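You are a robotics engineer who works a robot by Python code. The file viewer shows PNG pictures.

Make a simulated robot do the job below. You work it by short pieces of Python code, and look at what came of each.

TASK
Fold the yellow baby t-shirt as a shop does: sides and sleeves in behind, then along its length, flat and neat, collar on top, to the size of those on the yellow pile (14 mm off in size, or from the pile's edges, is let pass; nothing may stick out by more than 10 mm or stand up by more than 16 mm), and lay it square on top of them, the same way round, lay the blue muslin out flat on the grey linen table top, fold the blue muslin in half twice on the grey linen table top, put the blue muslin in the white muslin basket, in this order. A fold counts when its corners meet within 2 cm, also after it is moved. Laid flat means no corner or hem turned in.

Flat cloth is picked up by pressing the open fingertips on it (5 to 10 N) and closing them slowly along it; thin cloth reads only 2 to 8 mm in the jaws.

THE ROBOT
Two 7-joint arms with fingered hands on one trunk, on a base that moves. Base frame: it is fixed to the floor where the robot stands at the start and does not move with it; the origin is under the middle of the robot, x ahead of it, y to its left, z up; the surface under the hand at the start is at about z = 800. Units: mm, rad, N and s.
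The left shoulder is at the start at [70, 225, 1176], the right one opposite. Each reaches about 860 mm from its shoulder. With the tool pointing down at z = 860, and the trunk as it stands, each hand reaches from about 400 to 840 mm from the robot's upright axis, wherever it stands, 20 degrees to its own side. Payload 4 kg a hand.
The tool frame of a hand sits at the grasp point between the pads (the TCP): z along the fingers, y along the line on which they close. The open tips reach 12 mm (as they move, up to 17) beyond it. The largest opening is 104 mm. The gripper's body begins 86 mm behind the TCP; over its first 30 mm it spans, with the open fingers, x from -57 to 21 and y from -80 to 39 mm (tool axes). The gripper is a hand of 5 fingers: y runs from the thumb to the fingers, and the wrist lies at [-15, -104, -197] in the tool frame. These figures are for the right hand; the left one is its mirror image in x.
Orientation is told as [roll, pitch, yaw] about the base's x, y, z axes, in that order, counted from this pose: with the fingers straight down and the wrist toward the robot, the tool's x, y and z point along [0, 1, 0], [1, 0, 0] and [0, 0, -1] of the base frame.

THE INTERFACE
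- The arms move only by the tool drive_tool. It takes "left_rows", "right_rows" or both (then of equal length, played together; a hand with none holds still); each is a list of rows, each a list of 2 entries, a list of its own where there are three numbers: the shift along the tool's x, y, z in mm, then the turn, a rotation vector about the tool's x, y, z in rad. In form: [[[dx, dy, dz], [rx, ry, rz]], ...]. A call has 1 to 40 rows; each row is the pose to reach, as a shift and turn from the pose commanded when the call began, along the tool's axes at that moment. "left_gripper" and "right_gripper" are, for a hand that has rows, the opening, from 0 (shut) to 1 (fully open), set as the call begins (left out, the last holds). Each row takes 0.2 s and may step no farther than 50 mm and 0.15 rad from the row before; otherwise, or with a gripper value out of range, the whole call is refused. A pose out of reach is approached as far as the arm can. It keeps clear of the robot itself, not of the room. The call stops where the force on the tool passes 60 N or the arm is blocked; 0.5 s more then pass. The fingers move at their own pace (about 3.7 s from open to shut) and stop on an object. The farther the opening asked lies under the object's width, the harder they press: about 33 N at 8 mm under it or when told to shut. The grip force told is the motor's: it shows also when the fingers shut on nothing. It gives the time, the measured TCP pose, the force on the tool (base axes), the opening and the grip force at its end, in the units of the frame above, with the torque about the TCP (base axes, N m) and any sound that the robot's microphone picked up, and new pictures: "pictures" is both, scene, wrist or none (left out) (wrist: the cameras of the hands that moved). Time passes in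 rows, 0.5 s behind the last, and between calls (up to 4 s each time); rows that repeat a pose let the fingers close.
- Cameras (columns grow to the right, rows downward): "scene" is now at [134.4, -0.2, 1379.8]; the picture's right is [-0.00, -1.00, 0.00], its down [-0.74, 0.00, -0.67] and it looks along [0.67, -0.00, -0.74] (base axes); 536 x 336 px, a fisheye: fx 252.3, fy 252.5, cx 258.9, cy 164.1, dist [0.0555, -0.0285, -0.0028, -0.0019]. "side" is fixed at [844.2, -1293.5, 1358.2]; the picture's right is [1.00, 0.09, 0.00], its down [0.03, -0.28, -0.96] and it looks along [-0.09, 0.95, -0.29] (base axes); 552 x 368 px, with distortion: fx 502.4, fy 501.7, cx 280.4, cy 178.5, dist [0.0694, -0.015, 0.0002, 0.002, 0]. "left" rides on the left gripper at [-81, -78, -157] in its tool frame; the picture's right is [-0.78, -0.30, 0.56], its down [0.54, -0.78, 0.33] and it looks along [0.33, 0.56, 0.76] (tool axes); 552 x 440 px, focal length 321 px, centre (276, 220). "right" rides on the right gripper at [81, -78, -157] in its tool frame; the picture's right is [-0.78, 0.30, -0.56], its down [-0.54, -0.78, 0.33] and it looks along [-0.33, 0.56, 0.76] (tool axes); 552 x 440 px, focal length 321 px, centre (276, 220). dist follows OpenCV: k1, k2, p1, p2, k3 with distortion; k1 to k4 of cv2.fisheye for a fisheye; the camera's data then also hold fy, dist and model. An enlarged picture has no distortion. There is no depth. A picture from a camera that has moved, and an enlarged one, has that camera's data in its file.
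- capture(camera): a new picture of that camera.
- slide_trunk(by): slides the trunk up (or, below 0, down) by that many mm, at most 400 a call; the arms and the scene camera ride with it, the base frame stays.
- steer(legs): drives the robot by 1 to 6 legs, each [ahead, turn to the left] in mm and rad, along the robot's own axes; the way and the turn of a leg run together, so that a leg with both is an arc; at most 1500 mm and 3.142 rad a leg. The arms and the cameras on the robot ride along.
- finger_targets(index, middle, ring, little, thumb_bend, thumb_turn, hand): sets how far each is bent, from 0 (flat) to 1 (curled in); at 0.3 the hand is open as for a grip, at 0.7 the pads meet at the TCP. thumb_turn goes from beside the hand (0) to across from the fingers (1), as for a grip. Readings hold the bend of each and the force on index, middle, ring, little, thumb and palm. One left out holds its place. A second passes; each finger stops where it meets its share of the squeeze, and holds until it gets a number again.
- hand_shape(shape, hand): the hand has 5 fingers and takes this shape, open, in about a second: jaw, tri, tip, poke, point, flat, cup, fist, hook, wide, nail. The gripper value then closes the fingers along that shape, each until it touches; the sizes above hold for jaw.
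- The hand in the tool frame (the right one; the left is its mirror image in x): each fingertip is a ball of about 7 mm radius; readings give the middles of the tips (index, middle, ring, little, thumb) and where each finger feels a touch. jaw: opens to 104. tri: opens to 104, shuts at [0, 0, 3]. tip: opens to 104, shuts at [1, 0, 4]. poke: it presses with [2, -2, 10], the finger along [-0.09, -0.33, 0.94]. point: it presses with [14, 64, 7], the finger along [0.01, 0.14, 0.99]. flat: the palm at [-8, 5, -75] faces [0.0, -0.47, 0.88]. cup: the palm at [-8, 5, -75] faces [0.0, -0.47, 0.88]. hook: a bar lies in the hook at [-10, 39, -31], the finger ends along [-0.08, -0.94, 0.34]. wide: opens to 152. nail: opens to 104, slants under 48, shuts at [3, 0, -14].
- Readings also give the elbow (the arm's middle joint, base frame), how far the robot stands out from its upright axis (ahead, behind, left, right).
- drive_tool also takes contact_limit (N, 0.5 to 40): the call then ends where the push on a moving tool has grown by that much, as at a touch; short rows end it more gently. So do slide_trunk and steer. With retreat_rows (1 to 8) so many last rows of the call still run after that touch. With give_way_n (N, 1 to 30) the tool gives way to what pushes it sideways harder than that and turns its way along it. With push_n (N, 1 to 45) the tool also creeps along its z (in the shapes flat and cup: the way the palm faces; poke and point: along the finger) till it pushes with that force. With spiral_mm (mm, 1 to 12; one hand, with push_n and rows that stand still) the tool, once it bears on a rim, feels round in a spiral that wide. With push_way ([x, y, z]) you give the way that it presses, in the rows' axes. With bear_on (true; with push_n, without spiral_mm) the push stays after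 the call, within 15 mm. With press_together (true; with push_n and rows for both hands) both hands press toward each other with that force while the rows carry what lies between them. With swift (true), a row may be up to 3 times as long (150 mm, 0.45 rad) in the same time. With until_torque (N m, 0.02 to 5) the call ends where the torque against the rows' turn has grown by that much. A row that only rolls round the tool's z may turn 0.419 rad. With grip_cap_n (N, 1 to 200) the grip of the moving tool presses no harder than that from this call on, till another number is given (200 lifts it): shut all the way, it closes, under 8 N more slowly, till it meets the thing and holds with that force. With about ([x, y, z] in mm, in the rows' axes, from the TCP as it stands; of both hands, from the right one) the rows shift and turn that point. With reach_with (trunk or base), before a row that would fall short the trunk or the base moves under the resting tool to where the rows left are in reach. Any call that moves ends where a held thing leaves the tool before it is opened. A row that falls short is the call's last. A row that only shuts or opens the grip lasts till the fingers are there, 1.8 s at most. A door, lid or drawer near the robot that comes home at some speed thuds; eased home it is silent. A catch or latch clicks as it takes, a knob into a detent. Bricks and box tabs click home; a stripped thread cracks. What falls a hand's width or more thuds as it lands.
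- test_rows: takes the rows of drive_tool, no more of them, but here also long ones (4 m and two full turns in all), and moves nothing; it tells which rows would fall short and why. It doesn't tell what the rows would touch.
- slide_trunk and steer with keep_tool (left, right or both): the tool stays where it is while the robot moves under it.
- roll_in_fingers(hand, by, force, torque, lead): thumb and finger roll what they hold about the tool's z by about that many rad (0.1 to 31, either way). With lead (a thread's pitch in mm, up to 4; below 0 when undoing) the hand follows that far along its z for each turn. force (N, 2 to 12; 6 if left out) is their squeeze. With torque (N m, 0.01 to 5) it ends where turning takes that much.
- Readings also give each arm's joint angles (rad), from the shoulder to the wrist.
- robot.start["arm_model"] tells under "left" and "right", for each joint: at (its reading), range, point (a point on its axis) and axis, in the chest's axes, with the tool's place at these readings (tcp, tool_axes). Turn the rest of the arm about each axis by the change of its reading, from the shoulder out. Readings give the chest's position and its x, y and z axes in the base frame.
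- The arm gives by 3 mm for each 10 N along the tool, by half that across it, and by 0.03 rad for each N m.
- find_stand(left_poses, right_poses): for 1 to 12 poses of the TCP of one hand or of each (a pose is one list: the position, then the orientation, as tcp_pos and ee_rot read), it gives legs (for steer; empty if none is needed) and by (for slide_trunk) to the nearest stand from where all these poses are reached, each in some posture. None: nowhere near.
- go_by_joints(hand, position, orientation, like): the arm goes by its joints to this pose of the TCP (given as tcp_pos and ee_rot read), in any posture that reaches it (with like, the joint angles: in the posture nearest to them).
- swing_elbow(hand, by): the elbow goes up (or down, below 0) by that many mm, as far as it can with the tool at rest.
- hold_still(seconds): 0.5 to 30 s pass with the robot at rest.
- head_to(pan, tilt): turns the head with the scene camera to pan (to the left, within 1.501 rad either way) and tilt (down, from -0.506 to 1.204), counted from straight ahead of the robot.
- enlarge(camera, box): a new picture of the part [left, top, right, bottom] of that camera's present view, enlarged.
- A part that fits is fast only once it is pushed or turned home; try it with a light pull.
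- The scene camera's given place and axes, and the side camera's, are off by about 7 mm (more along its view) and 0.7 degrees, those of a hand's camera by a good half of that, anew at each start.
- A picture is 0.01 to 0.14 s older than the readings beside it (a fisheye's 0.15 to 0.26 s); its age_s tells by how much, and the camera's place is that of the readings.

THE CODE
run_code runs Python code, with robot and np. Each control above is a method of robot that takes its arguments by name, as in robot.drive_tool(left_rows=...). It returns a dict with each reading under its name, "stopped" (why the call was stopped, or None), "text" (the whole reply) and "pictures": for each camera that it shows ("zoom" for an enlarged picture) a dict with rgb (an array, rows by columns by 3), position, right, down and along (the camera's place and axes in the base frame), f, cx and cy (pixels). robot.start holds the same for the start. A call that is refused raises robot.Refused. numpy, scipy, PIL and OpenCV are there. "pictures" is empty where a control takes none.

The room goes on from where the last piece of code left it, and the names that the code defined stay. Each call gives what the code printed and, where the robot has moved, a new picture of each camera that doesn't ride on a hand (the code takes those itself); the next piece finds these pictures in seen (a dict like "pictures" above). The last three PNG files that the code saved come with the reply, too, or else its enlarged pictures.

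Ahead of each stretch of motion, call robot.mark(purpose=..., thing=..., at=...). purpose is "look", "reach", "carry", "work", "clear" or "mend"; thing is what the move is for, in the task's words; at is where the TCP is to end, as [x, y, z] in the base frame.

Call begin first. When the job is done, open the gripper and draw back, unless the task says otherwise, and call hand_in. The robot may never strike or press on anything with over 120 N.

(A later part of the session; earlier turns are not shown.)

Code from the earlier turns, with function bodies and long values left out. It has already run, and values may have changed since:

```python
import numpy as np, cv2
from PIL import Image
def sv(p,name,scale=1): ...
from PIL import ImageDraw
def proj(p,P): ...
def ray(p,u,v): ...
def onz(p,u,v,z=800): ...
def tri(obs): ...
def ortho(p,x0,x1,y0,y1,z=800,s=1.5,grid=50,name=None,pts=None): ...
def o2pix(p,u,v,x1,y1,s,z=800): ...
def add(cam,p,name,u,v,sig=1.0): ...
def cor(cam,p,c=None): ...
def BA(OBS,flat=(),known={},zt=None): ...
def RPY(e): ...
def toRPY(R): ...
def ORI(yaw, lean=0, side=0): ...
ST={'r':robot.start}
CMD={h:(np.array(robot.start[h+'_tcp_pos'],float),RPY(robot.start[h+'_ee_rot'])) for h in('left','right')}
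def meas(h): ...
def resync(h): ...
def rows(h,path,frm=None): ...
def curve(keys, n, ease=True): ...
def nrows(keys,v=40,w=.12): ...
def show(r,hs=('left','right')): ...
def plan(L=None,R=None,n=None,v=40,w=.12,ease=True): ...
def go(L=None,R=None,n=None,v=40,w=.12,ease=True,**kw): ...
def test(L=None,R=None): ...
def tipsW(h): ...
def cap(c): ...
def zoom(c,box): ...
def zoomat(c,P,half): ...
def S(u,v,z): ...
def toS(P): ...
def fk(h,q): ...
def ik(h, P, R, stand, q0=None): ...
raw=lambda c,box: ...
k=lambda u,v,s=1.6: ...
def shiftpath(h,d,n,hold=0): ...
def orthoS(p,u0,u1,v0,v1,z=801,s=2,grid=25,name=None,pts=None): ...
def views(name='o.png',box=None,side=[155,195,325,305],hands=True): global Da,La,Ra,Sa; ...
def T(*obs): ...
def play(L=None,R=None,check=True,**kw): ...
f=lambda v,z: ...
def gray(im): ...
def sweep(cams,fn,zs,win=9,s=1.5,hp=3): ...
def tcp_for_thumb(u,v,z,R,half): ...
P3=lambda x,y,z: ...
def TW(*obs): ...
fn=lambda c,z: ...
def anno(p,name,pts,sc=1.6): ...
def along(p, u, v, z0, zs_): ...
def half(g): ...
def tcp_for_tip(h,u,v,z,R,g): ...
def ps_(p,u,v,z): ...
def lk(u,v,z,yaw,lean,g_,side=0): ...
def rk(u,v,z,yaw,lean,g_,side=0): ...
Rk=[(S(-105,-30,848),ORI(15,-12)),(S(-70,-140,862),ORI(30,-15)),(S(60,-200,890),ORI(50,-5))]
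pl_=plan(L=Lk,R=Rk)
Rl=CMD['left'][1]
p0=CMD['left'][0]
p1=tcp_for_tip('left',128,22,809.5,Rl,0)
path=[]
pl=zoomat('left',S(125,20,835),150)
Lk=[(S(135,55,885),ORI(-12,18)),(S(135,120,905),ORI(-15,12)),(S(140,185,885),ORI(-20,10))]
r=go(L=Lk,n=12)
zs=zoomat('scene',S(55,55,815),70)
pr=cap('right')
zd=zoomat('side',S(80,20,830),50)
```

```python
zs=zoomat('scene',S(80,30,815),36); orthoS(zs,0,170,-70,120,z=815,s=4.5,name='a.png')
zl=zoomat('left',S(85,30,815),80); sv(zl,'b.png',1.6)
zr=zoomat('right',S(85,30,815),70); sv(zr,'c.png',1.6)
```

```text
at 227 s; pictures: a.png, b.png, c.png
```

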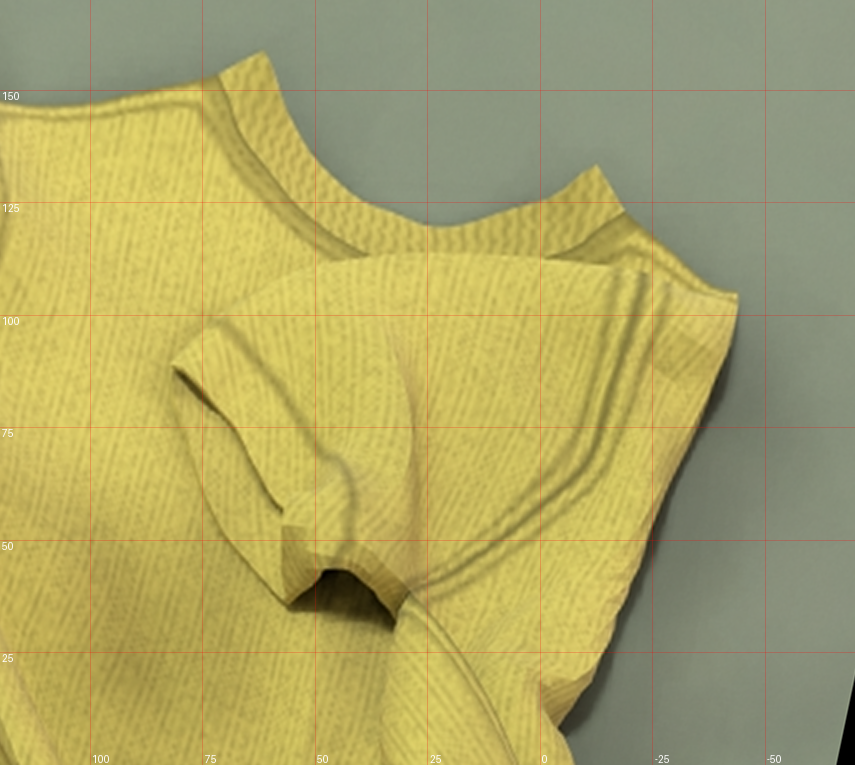

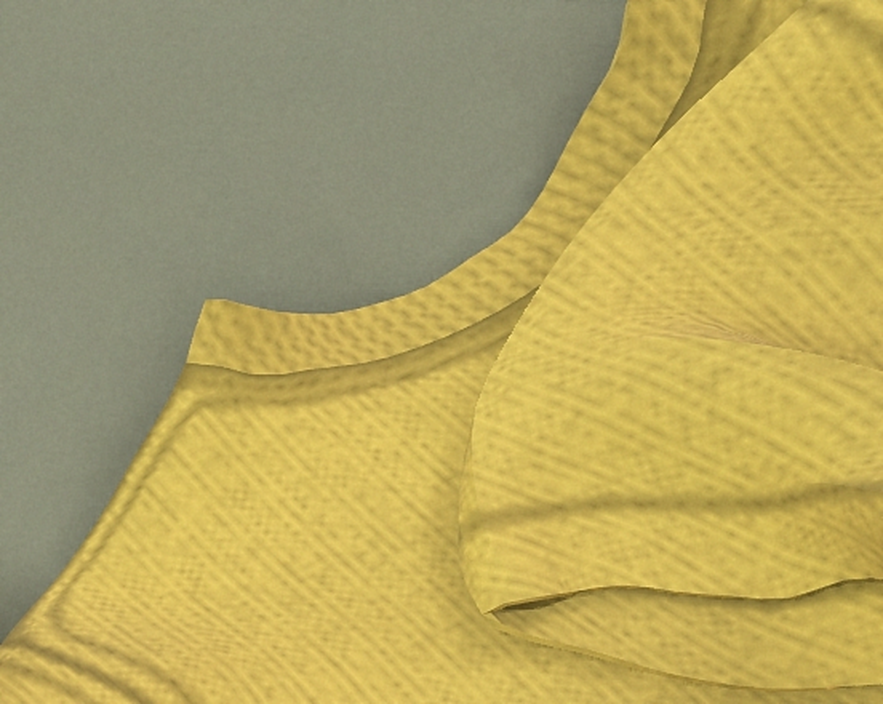

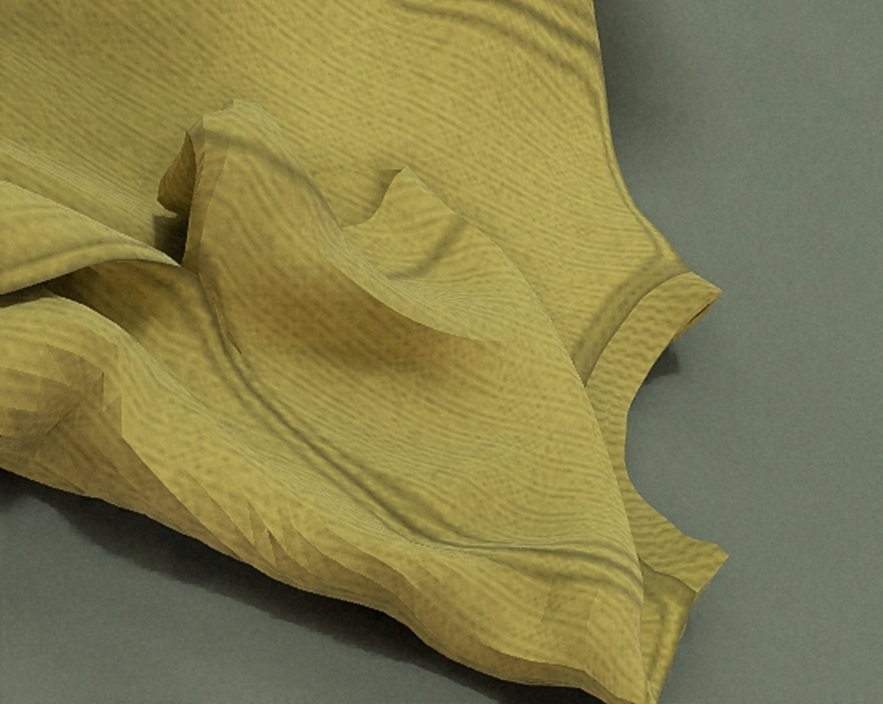

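```python
print('C',T(ps_(zs,89,81.5,815),(zl,484,611,1.6),(zr,404,168,1.6)))
print('D',T(ps_(zs,35.5,56,815),(zr,163,205,1.6)))
print('hump',T(ps_(zs,56,57,815),(zr,233,100,1.6)))
print('armpit',T(ps_(zs,37,29,815),(zr,183,267,1.6)))
print('collarL',T(ps_(zs,159,61.5,815),(zl,207,299,1.6),(zr,721,293,1.6)))
def hmap(cams,u0,u1,v0,v1,zs_=np.arange(798,850,1.5),name='h.png',win=7,s=2,thr=.25,up=2):
    Z,sc=sweep(cams,lambda c,z:orthoS(c,u0,u1,v0,v1,z=z,s=s,grid=0),zs_,win=win,s=s)
    a=((Z-min(zs_))/(max(zs_)-min(zs_))*255).astype(np.uint8); im=cv2.applyColorMap(a,cv2.COLORMAP_TURBO)[...,::-1].copy(); im[sc<thr]=0
    I=Image.fromarray(im).resize((im.shape[1]*up,im.shape[0]*up),Image.NEAREST); D=ImageDraw.Draw(I); q=s*up
    for u in np.arange(np.ceil(u0/20)*20,u1,20):
        D.text((0,(u1-u)*q-5),'u%d'%u,fill=(255,255,255))
        for v in np.arange(np.ceil(v0/20)*20,v1,20):
            i,j=int((u1-u)*s),int((v1-v)*s)
            if i<Z.shape[0] and j<Z.shape[1] and sc[i,j]>thr: D.text(((v1-v)*q-6,(u1-u)*q-5),'%d'%(Z[i,j]-800),fill=(255,255,255))
    for v in np.arange(np.ceil(v0/20)*20,v1,20): D.text(((v1-v)*q-8,I.height-12),'v%d'%v,fill=(255,255,255))
    I.save(name); return Z,sc
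_=hmap([zs,zl],10,165,-50,120)
```

```text
C (array([ 91.4,  81.1, 811.2]), array([0.6, 0.1, 0.5]))
D (array([ 39.4,  55.4, 809.4]), array([1.5, 1.5]))
hump (array([ 48.2,  58.4, 832.5]), array([0.1, 0.1]))
armpit (array([ 35.7,  29.5, 820.1]), array([0.8, 0.8]))
collarL (array([157.3,  61. , 818.4]), array([0.8, 0.6, 0.6]))
at 227 s; pictures: h.png
```

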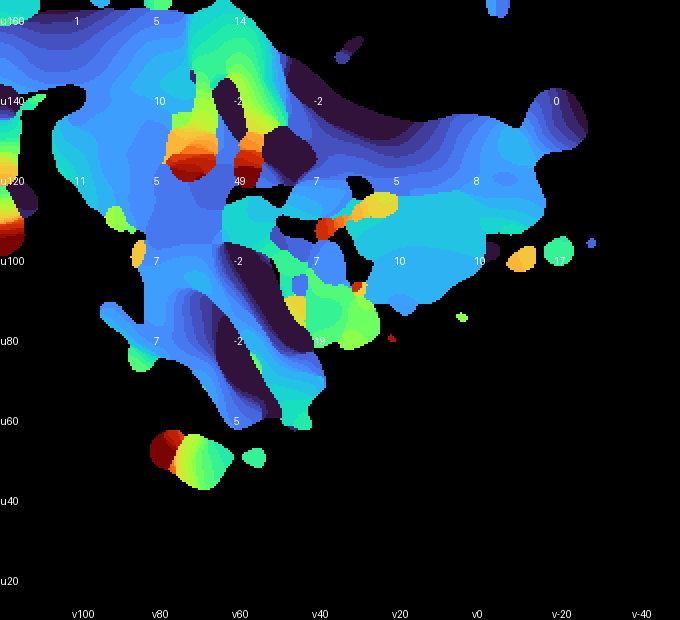

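```python
RR=ORI(78,0)
Rk=[(S(68,-40,885),ORI(70,0)),(S(70,40,862),RR),(S(70,43,840),RR),(S(70,43,823),RR)]
robot.mark(purpose='mend',thing='yellow baby t-shirt',at=list(map(float,Rk[-1][0])))
r=go(R=Rk,n=12); show(r,('right',))
pr=zoomat('right',S(70,43,822),120); sv(pr,'b.png',1.4)
r=play(R=shiftpath('right',[0,0,0],7),rg=0,grip_cap_n=12); show(r,('right',))
r=go(R=[(S(72,30,850),ORI(76,-4))],n=4); show(r,('right',))
pr=zoomat('right',S(70,33,842),160); sv(pr,'a.png',1.4)
pl=zoomat('left',S(70,33,830),130); sv(pl,'c.png',1.4)
```

```text
t 229.4 stopped None
  right [523.8, -57.8, 823.1] [-0.01  0.    1.36] F [0.4, -2.1, 0.9] w 31.1 g 0.0 ff [0.0, 0.0, 0.0, 0.1, 0.0, 0.0]
t 229.4 stopped None
  right [523.8, -57.8, 823.1] [-0.01  0.    1.36] F [0.4, -2.1, 0.9] w 31.1 g 0.0 ff [0.0, 0.0, 0.0, 0.1, 0.0, 0.0]
t 232.5 stopped None
  right [523.7, -57.8, 823.5] [-0.01  0.    1.36] F [0.5, -2.1, 0.8] w 0.0 g 11.9 ff [0.1, 0.0, 0.1, 0.0, 0.0, 0.0]
t 232.5 stopped None
  right [523.7, -57.8, 823.5] [-0.01  0.    1.36] F [0.5, -2.1, 0.8] w 0.0 g 11.9 ff [0.1, 0.0, 0.1, 0.0, 0.0, 0.0]
t 234.1 stopped None
  right [525.8, -70.4, 850.9] [ 0.   -0.07  1.32] F [1.1, -1.3, -0.4] w 0.0 g 12.3 ff [0.0, 0.1, 0.0, 0.1, 0.0, 0.1]
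t 234.1 stopped None
  right [525.8, -70.4, 850.9] [ 0.   -0.07  1.32] F [1.1, -1.3, -0.4] w 0.0 g 12.3 ff [0.0, 0.1, 0.0, 0.1, 0.0, 0.1]
at 235 s; pictures: scene, side, b.png, a.png, c.png
```

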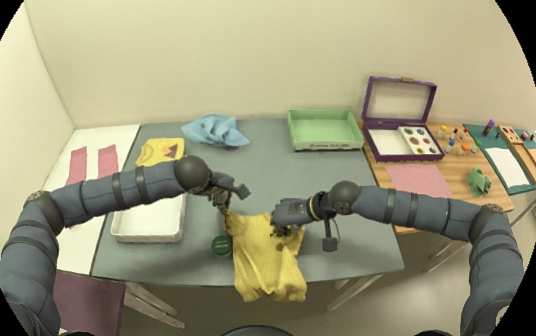

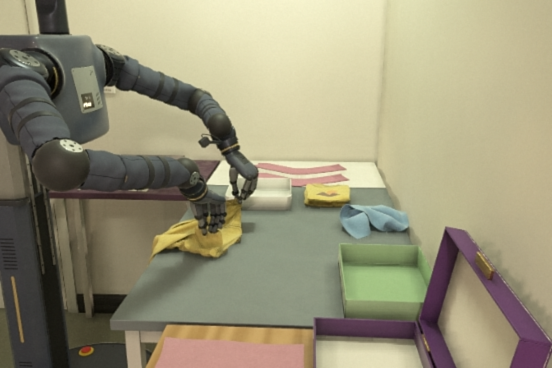

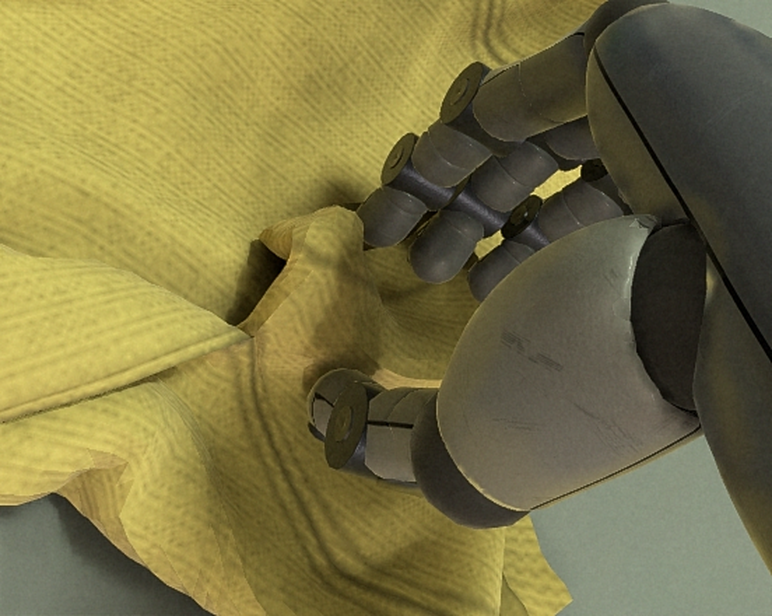

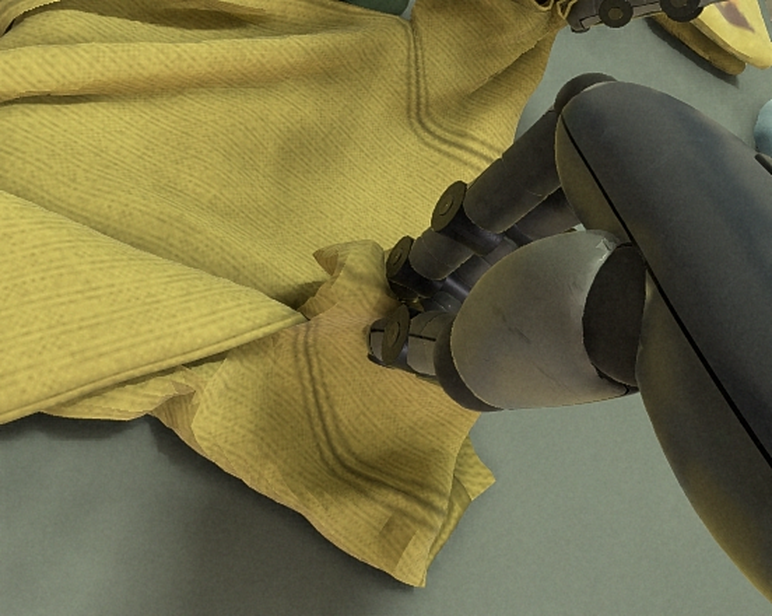

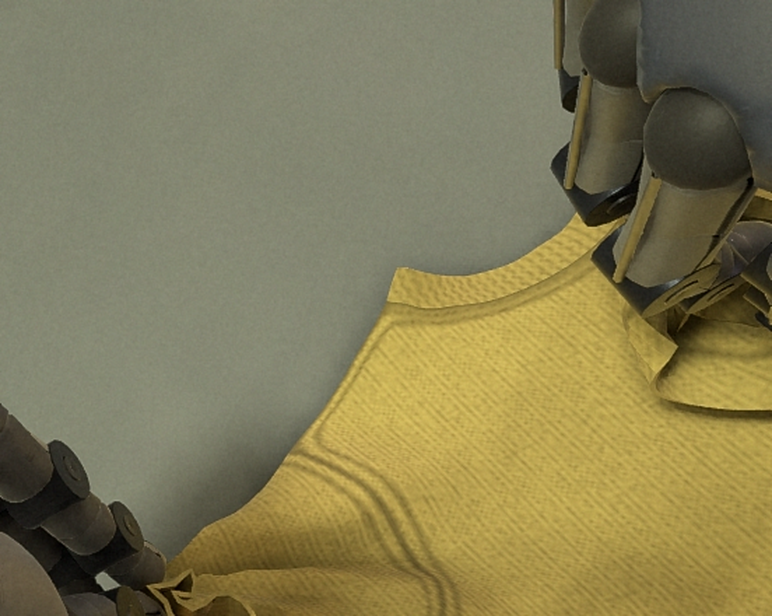

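```python
Rk=[(S(80,-15,885),ORI(72,-10)),(S(90,-80,890),ORI(70,-18)),(S(100,-130,872),ORI(68,-25))]
Lk=[(S(138,192,878),ORI(-25,8))]
robot.mark(purpose='mend',thing='yellow baby t-shirt',at=list(map(float,Rk[-1][0])))
r=go(L=Lk,R=Rk,n=11); show(r)
zs=zoomat('scene',S(30,25,815),80); sv(zs,'a.png',1.6)
pr=cap('right'); sv(pr,'b.png',1.6)
zd=zoomat('side',S(30,20,810),60); sv(zd,'c.png',1.6)
```

```text
t 238.0 stopped None
  left [587.9, 92.9, 878.0] [-0.    0.14 -0.43] F [1.5, -0.7, 1.3] w 0.0 g 11.5 ff [0.0, 0.0, 0.0, 0.0, 0.0, 0.0]
  right [559.7, -230.2, 872.5] [-0.   -0.44  1.18] F [-0.9, -1.1, -0.3] w 0.0 g 12.0 ff [0.0, 0.0, 0.1, 0.0, 0.0, 0.1]
t 238.0 stopped None
  left [587.9, 92.9, 878.0] [-0.    0.14 -0.43] F [1.5, -0.7, 1.3] w 0.0 g 11.5 ff [0.0, 0.0, 0.0, 0.0, 0.0, 0.0]
  right [559.7, -230.2, 872.5] [-0.   -0.44  1.18] F [-0.9, -1.1, -0.3] w 0.0 g 12.0 ff [0.0, 0.0, 0.1, 0.0, 0.0, 0.1]
at 239 s; pictures: scene, side, a.png, b.png, c.png
```

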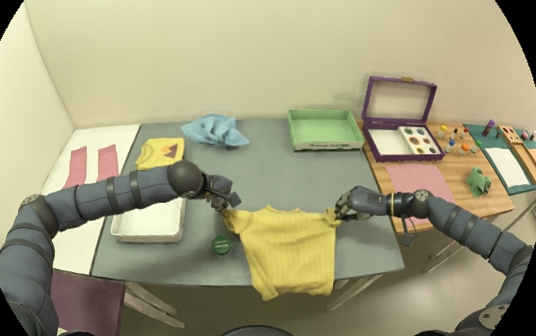

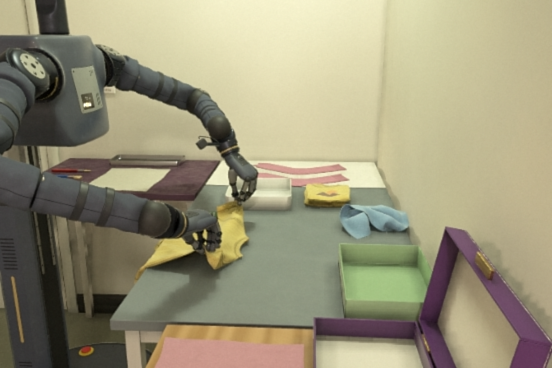

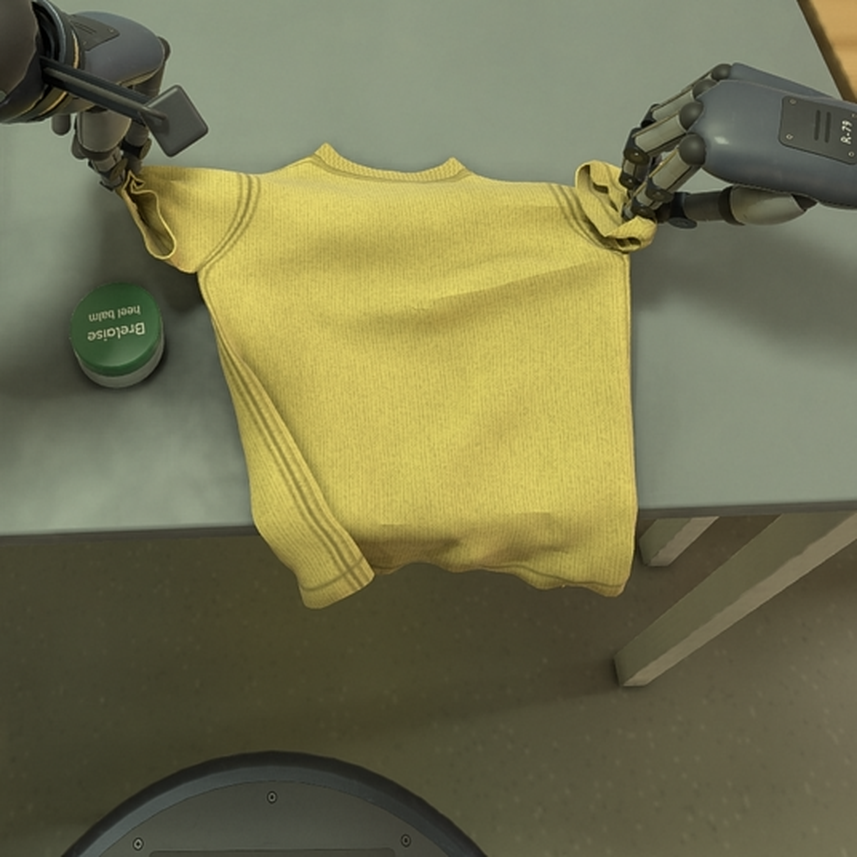

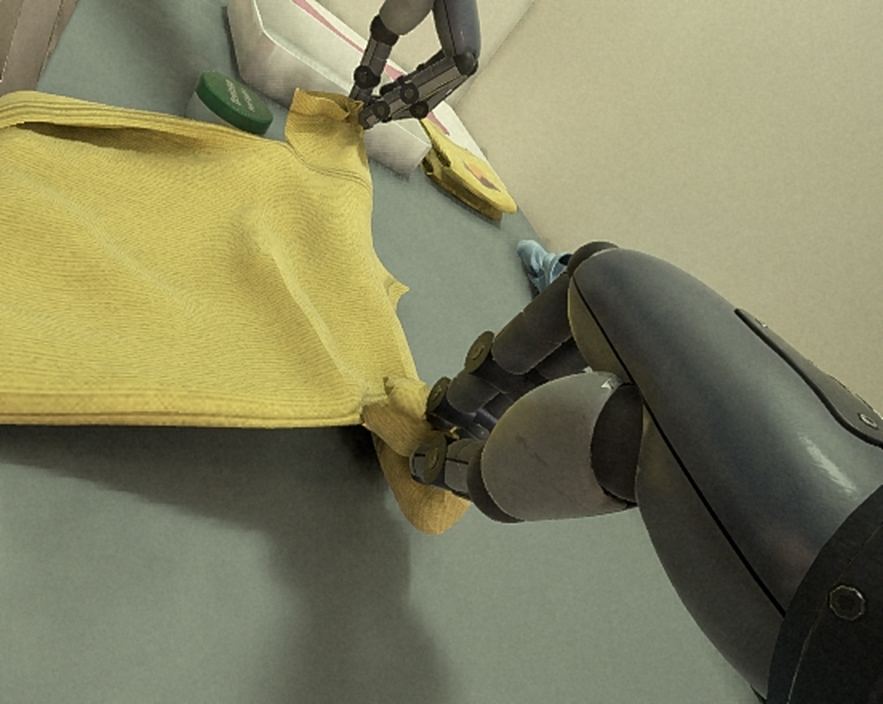

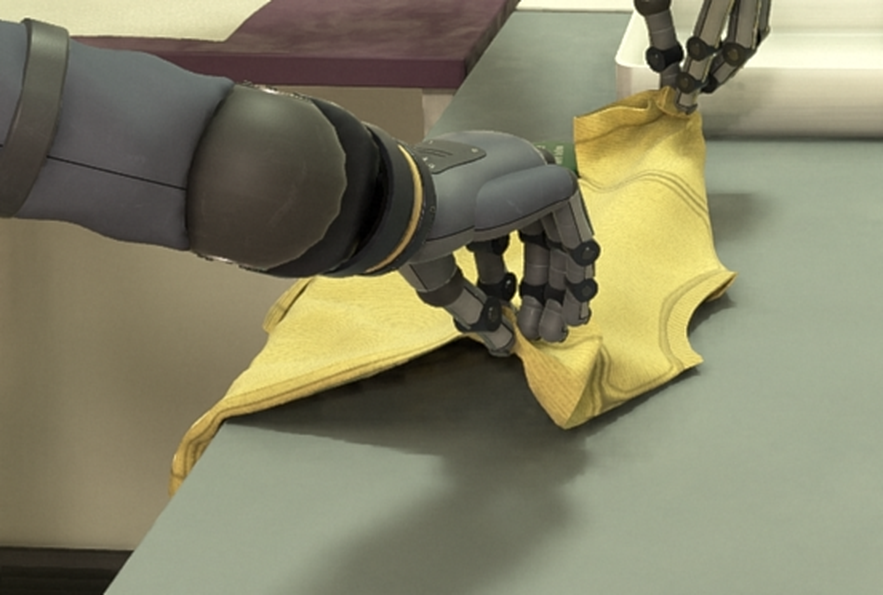

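```python
Lk=[(S(220,188,876),ORI(-25,8)),(S(305,186,862),ORI(-25,8))]
Rk=[(S(182,-136,868),ORI(68,-25)),(S(262,-138,850),ORI(68,-25))]
robot.mark(purpose='mend',thing='yellow baby t-shirt',at=list(map(float,Lk[-1][0])))
r=go(L=Lk,R=Rk,n=14); show(r)
zs=zoomat('scene',S(120,15,815),85); orthoS(zs,-90,350,-180,230,z=803,s=2.1,name='a.png')
pr=cap('right'); sv(pr,'b.png',1.6)
zd=zoomat('side',S(120,20,810),85); sv(zd,'c.png',1.6)
```

```text
t 241.8 stopped None
  left [755.1, 93.2, 862.0] [-0.    0.14 -0.43] F [-0.6, -0.1, 0.8] w 0.0 g 12.0 ff [0.1, 0.0, 0.0, 0.1, 0.1, 0.1]
  right [722.6, -232.2, 851.2] [-0.   -0.44  1.18] F [-0.3, -0.6, -0.3] w 0.0 g 11.8 ff [0.0, 0.1, 0.0, 0.1, 0.1, 0.0]
t 241.8 stopped None
  left [755.1, 93.2, 862.0] [-0.    0.14 -0.43] F [-0.6, -0.1, 0.8] w 0.0 g 12.0 ff [0.1, 0.0, 0.0, 0.1, 0.1, 0.1]
  right [722.6, -232.2, 851.2] [-0.   -0.44  1.18] F [-0.3, -0.6, -0.3] w 0.0 g 11.8 ff [0.0, 0.1, 0.0, 0.1, 0.1, 0.0]
at 242 s; pictures: scene, side, a.png, b.png, c.png
```

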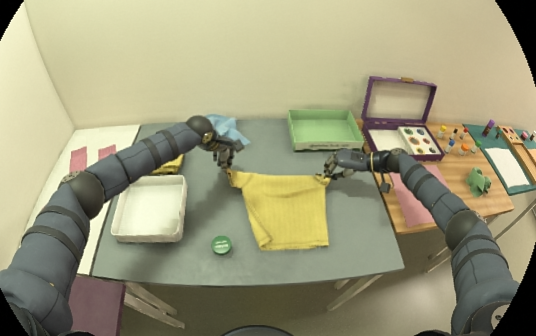

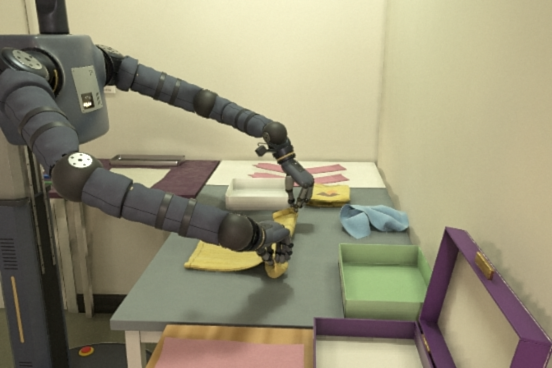

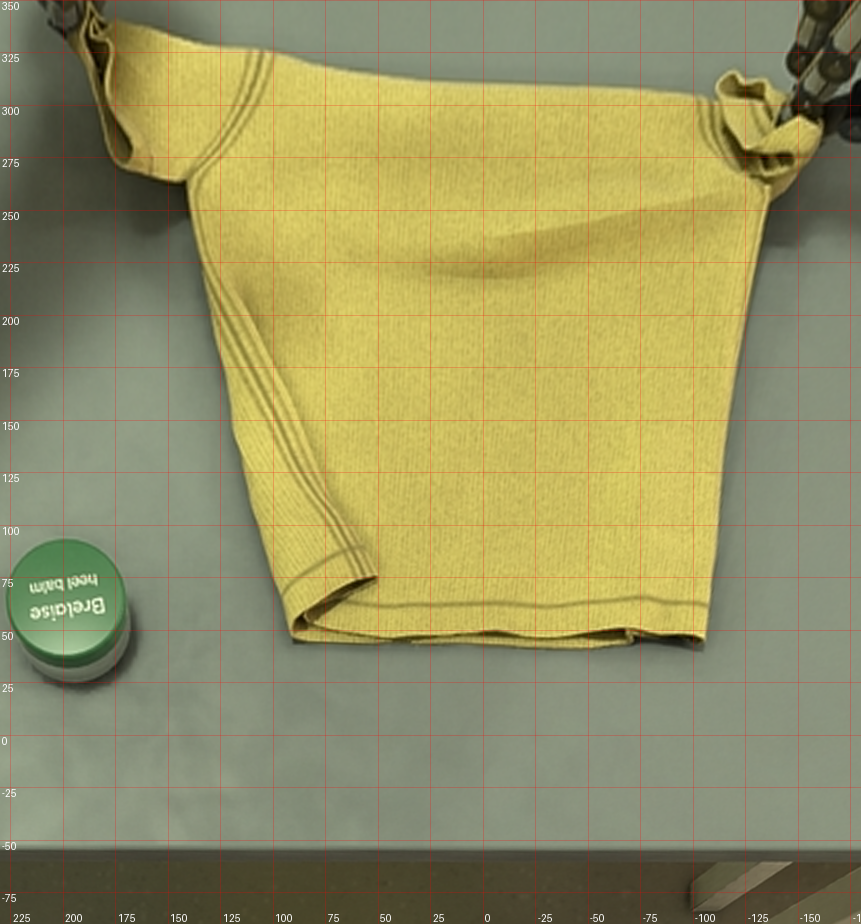

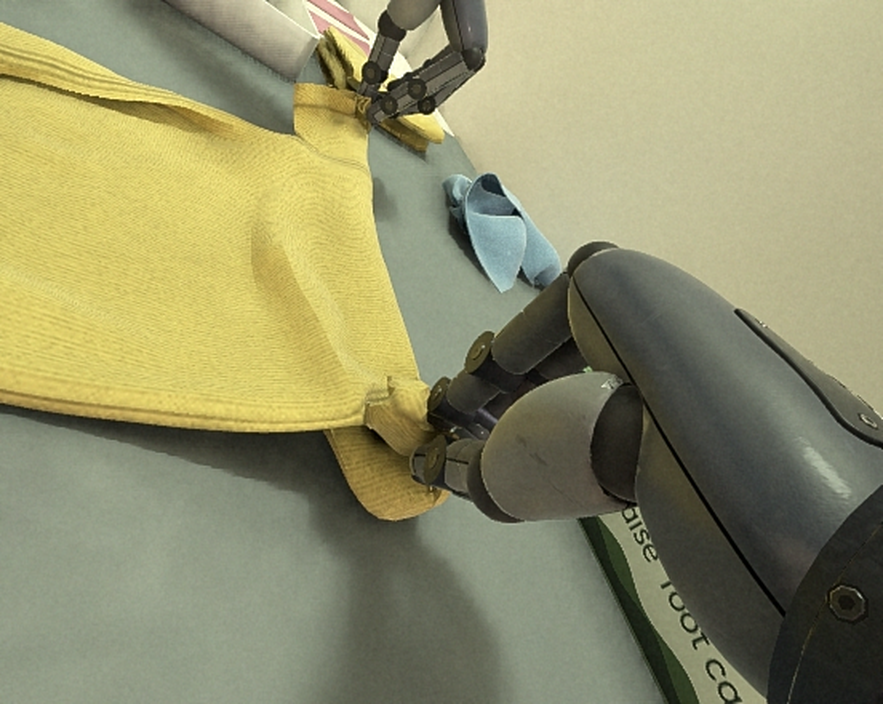

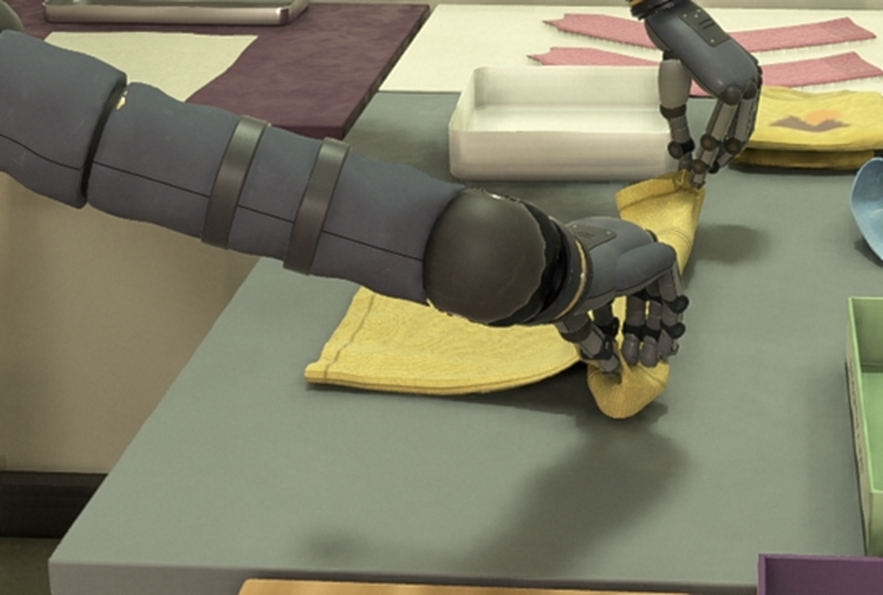

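```python
Lk=[(S(285,186,905),ORI(-25,4))]
Rk=[(S(243,-140,895),ORI(68,-25))]
r=go(L=Lk,R=Rk,n=6); show(r)
zs=zoomat('scene',S(160,15,815),85); sv(zs,'a.png',1.6)
pl=cap('left'); sv(pl,'b.png',1.6)
zd=zoomat('side',S(190,20,830),60); sv(zd,'c.png',1.6)
```

```text
t 243.8 stopped None
  left [734.9, 92.9, 904.7] [-0.    0.08 -0.43] F [1.5, -0.2, -0.8] w 0.0 g 12.2 ff [0.0, 0.1, 0.0, 0.0, 0.0, 0.0]
  right [703.4, -234.7, 895.9] [-0.   -0.44  1.18] F [0.3, -0.8, -0.9] w 0.0 g 11.6 ff [0.0, 0.0, 0.1, 0.0, 0.1, 0.0]
t 243.8 stopped None
  left [734.9, 92.9, 904.7] [-0.    0.08 -0.43] F [1.5, -0.2, -0.8] w 0.0 g 12.2 ff [0.0, 0.1, 0.0, 0.0, 0.0, 0.0]
  right [703.4, -234.7, 895.9] [-0.   -0.44  1.18] F [0.3, -0.8, -0.9] w 0.0 g 11.6 ff [0.0, 0.0, 0.1, 0.0, 0.1, 0.0]
at 244 s; pictures: scene, side, a.png, b.png, c.png
```

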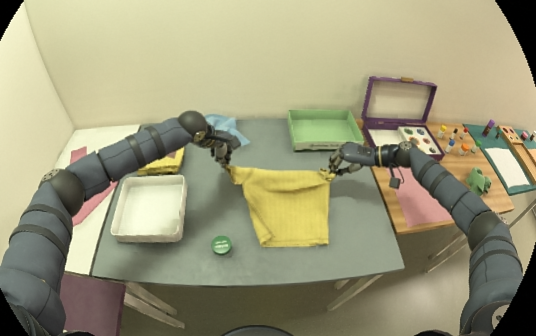

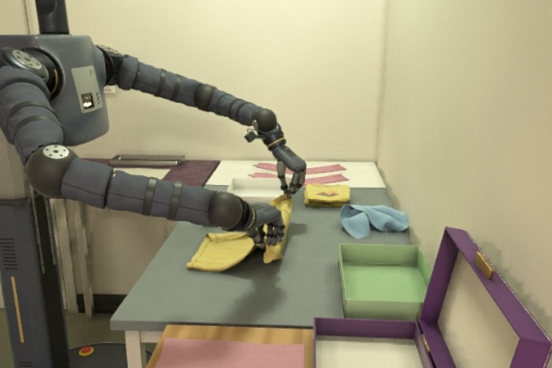

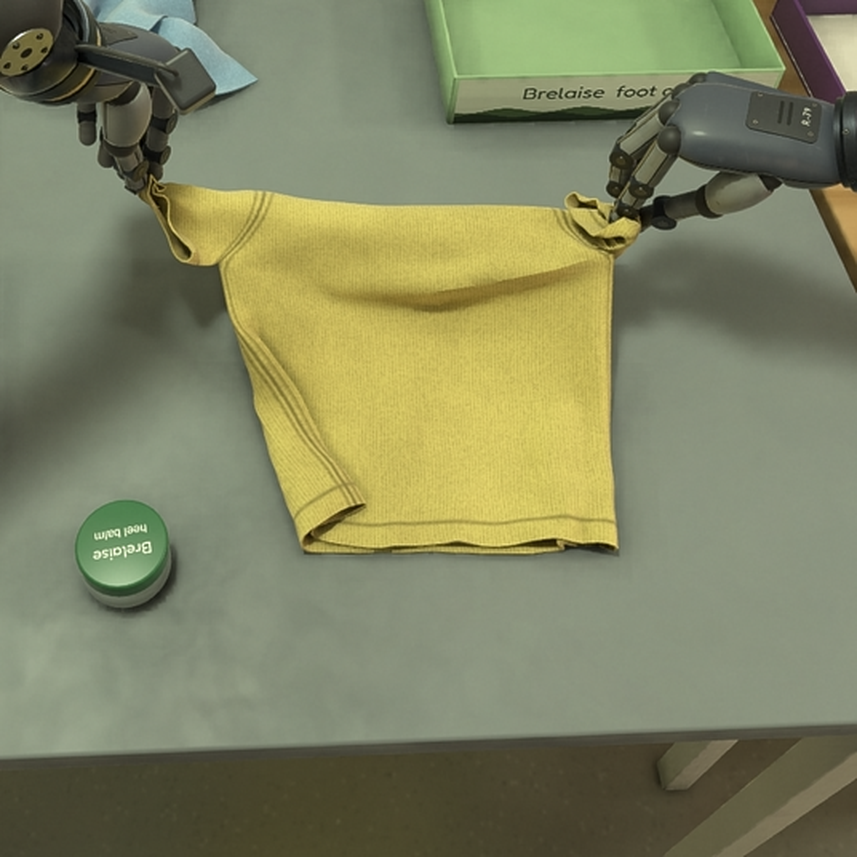

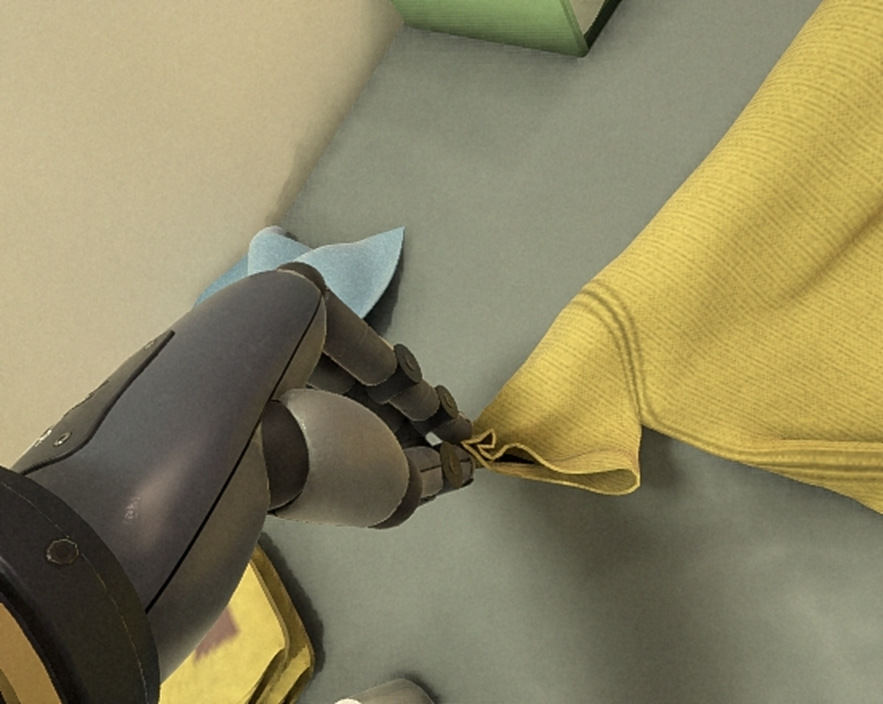

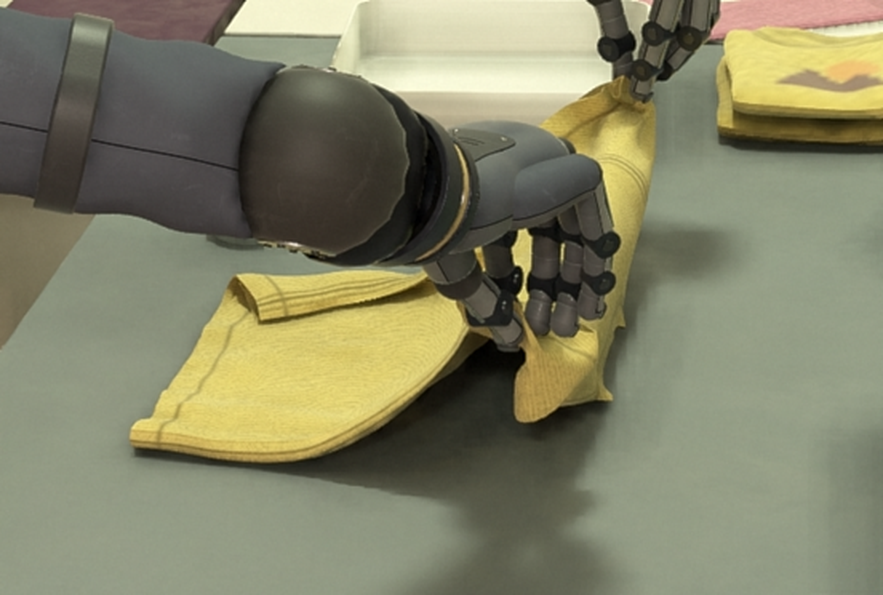

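```python
Lk=[(S(245,190,885),ORI(-25,4)),(S(215,198,850),ORI(-25,6)),(S(208,202,830),ORI(-25,8))]
Rk=[(S(203,-140,875),ORI(70,-25)),(S(172,-138,842),ORI(74,-25)),(S(164,-136,826),ORI(78,-25))]
r=go(L=Lk,R=Rk,n=10); show(r)
zs=zoomat('scene',S(120,15,815),85); orthoS(zs,-90,350,-180,230,z=803,s=2.1,name='a.png')
pl=cap('left'); sv(pl,'b.png',1.6)
zd=zoomat('side',S(130,20,820),80); sv(zd,'c.png',1.6)
```

```text
t 246.5 stopped None
  left [657.6, 105.3, 830.6] [-0.    0.13 -0.43] F [0.8, -1.5, 2.1] w 0.0 g 12.4 ff [0.0, 0.0, 0.1, 0.0, 0.0, 0.1]
  right [624.0, -233.9, 827.0] [-0.   -0.44  1.36] F [-0.4, 0.0, 1.0] w 0.0 g 12.2 ff [0.0, 0.0, 0.0, 0.0, 0.1, 0.0]
t 246.5 stopped None
  left [657.6, 105.3, 830.6] [-0.    0.13 -0.43] F [0.8, -1.5, 2.1] w 0.0 g 12.4 ff [0.0, 0.0, 0.1, 0.0, 0.0, 0.1]
  right [624.0, -233.9, 827.0] [-0.   -0.44  1.36] F [-0.4, 0.0, 1.0] w 0.0 g 12.2 ff [0.0, 0.0, 0.0, 0.0, 0.1, 0.0]
at 250 s; pictures: scene, side, a.png, b.png, c.png
```

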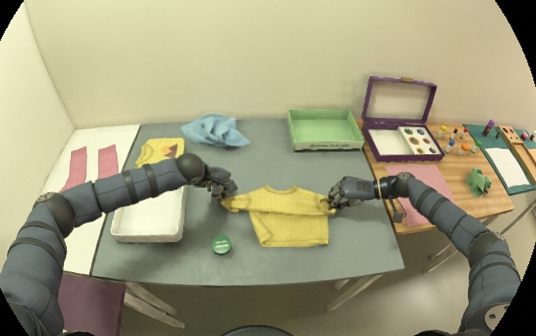

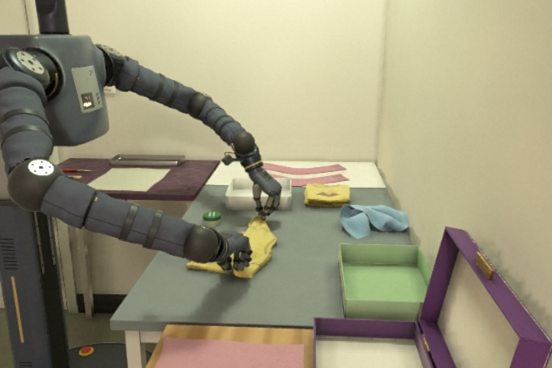

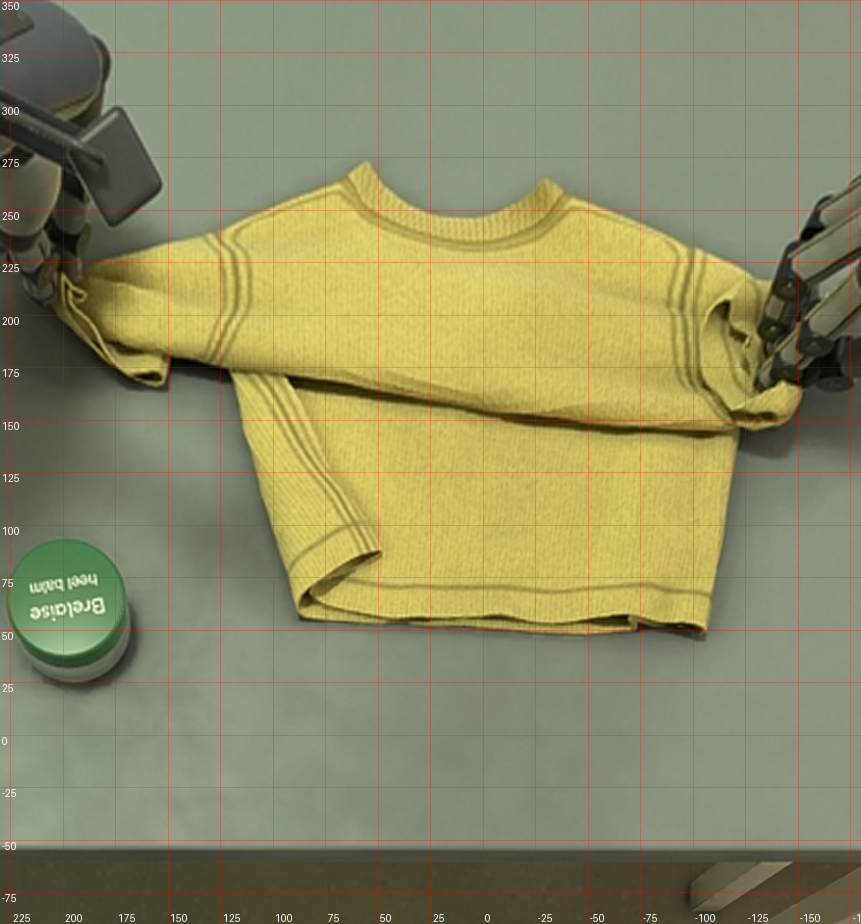

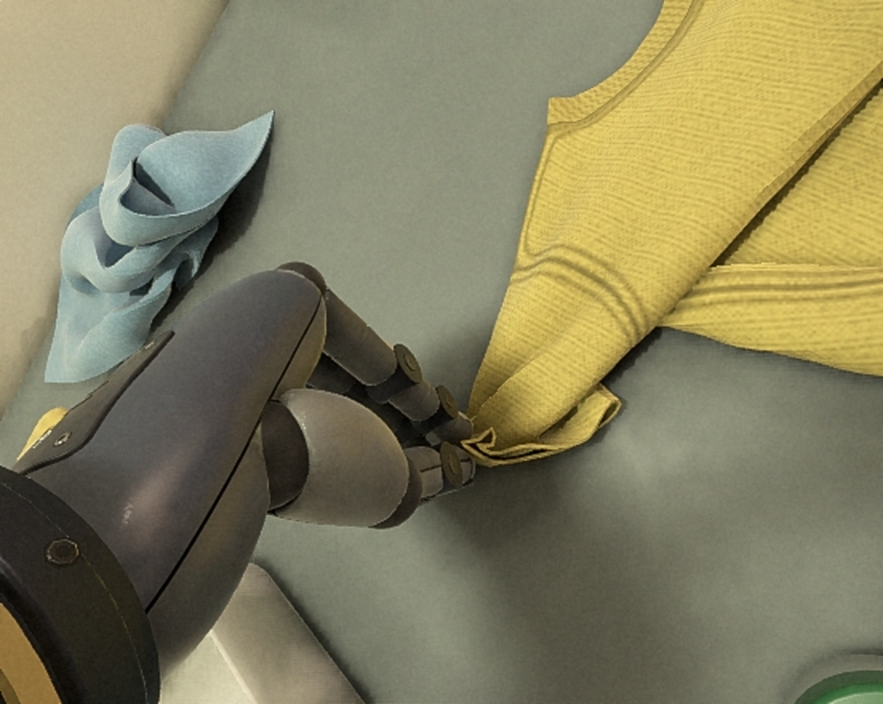

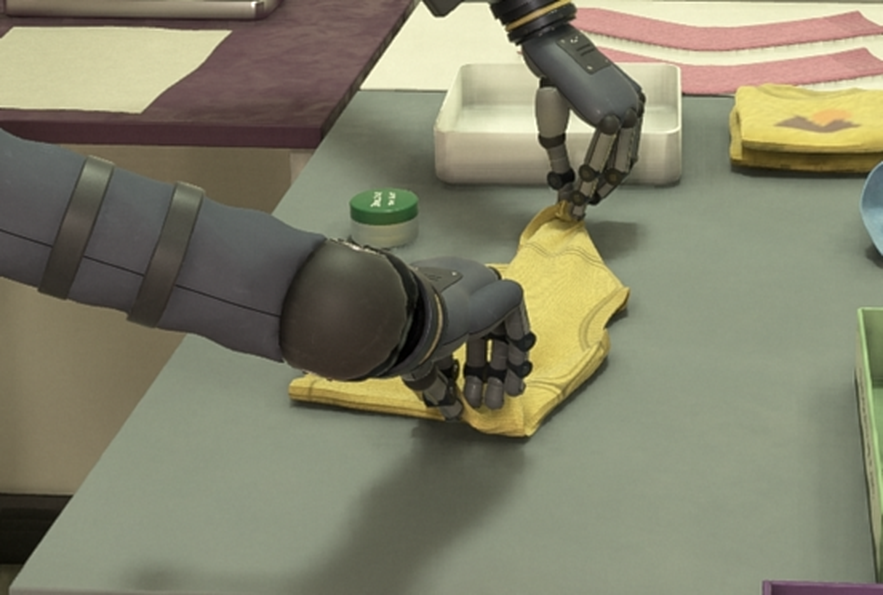

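```python
def drive(d,turn=0,**kw):
    r=robot.steer(legs=[[d,turn]],**kw); ST['r']=r
    for h in('left','right'): CMD[h]=meas(h)
    print('base',r['robot x, y, heading'],r['stopped']); return r
r=go(L=[(S(214,200,821),ORI(-25,8))],R=[(S(172,-135,821),ORI(78,-25))],n=2)
r=drive(50); show(r)
zs=zoomat('scene',S(170,15,815),90); orthoS(zs,-20,420,-180,230,z=803,s=2.1,name='a.png')
zd=zoomat('side',S(200,20,820),70); sv(zd,'c.png',1.6)
```

```text
t 250.4 stopped None
  left [663.4, 103.1, 821.0] [-0.    0.14 -0.43] F [-0.2, 0.1, 1.9] w 0.0 g 12.0 ff [0.0, 0.1, 0.0, 0.0, 0.0, 0.0]
  right [631.6, -232.7, 821.8] [-0.   -0.44  1.36] F [-0.9, -0.4, 0.0] w 0.0 g 11.4 ff [0.0, 0.1, 0.1, 0.0, 0.0, 0.0]
base [139.0, -1.1, 0.002] None
t 252.0 stopped None
  left [714.7, 103.2, 820.3] [-0.    0.14 -0.43] F [1.0, 0.1, 0.6] w 0.0 g 11.5 ff [0.0, 0.0, 0.0, 0.1, 0.0, 0.0]
  right [683.5, -232.5, 821.2] [ 0.   -0.44  1.36] F [0.4, -0.4, -0.5] w 0.0 g 12.3 ff [0.0, 0.1, 0.0, 0.0, 0.0, 0.1]
at 253 s; pictures: scene, side, a.png, c.png
```

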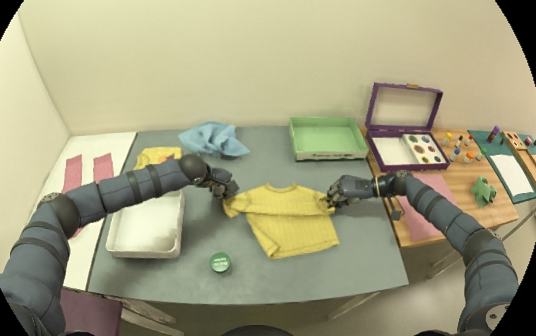

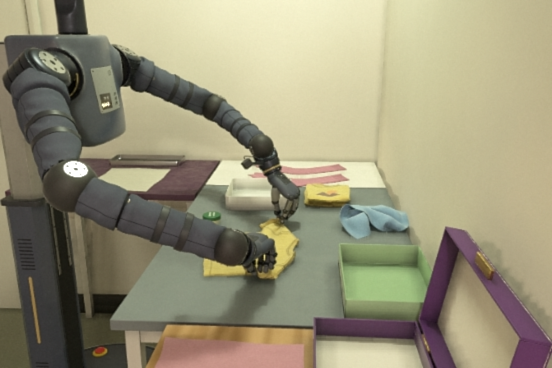

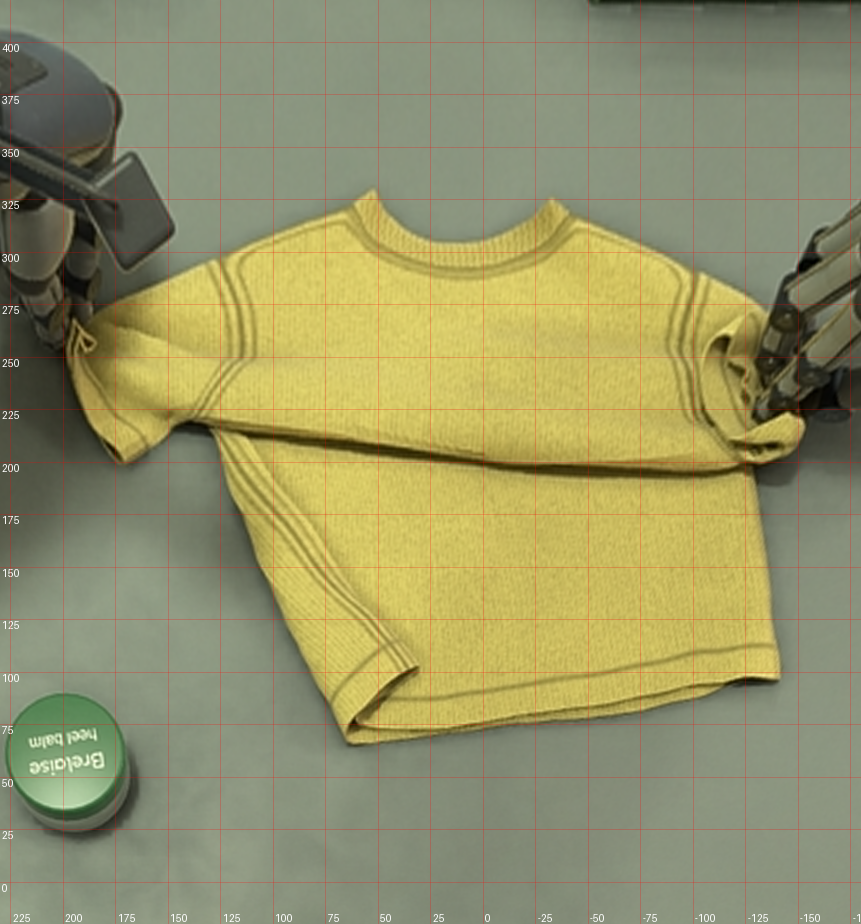

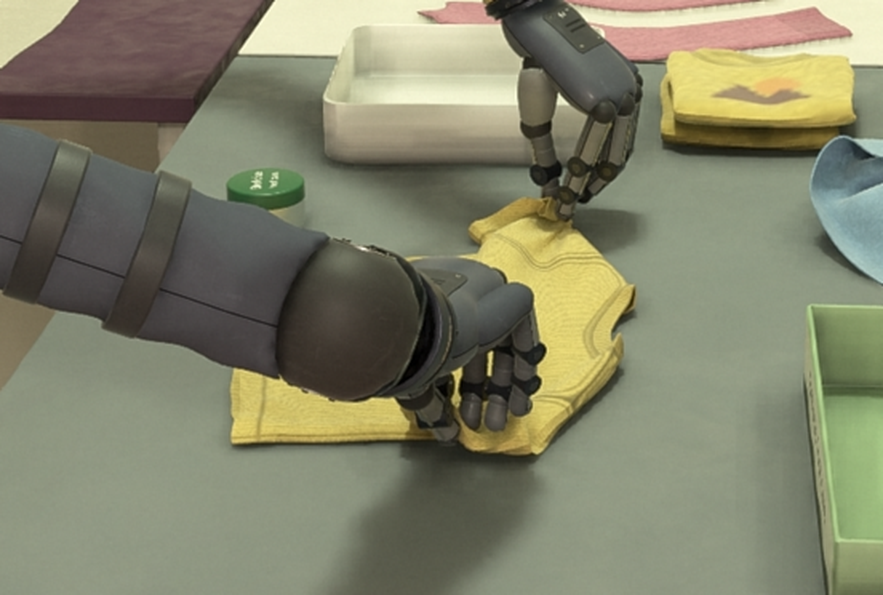

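```python
pr=zoomat('right',CMD['right'][0],150); sv(pr,'b.png',1.4)
```

```text
at 253 s; pictures: b.png
```

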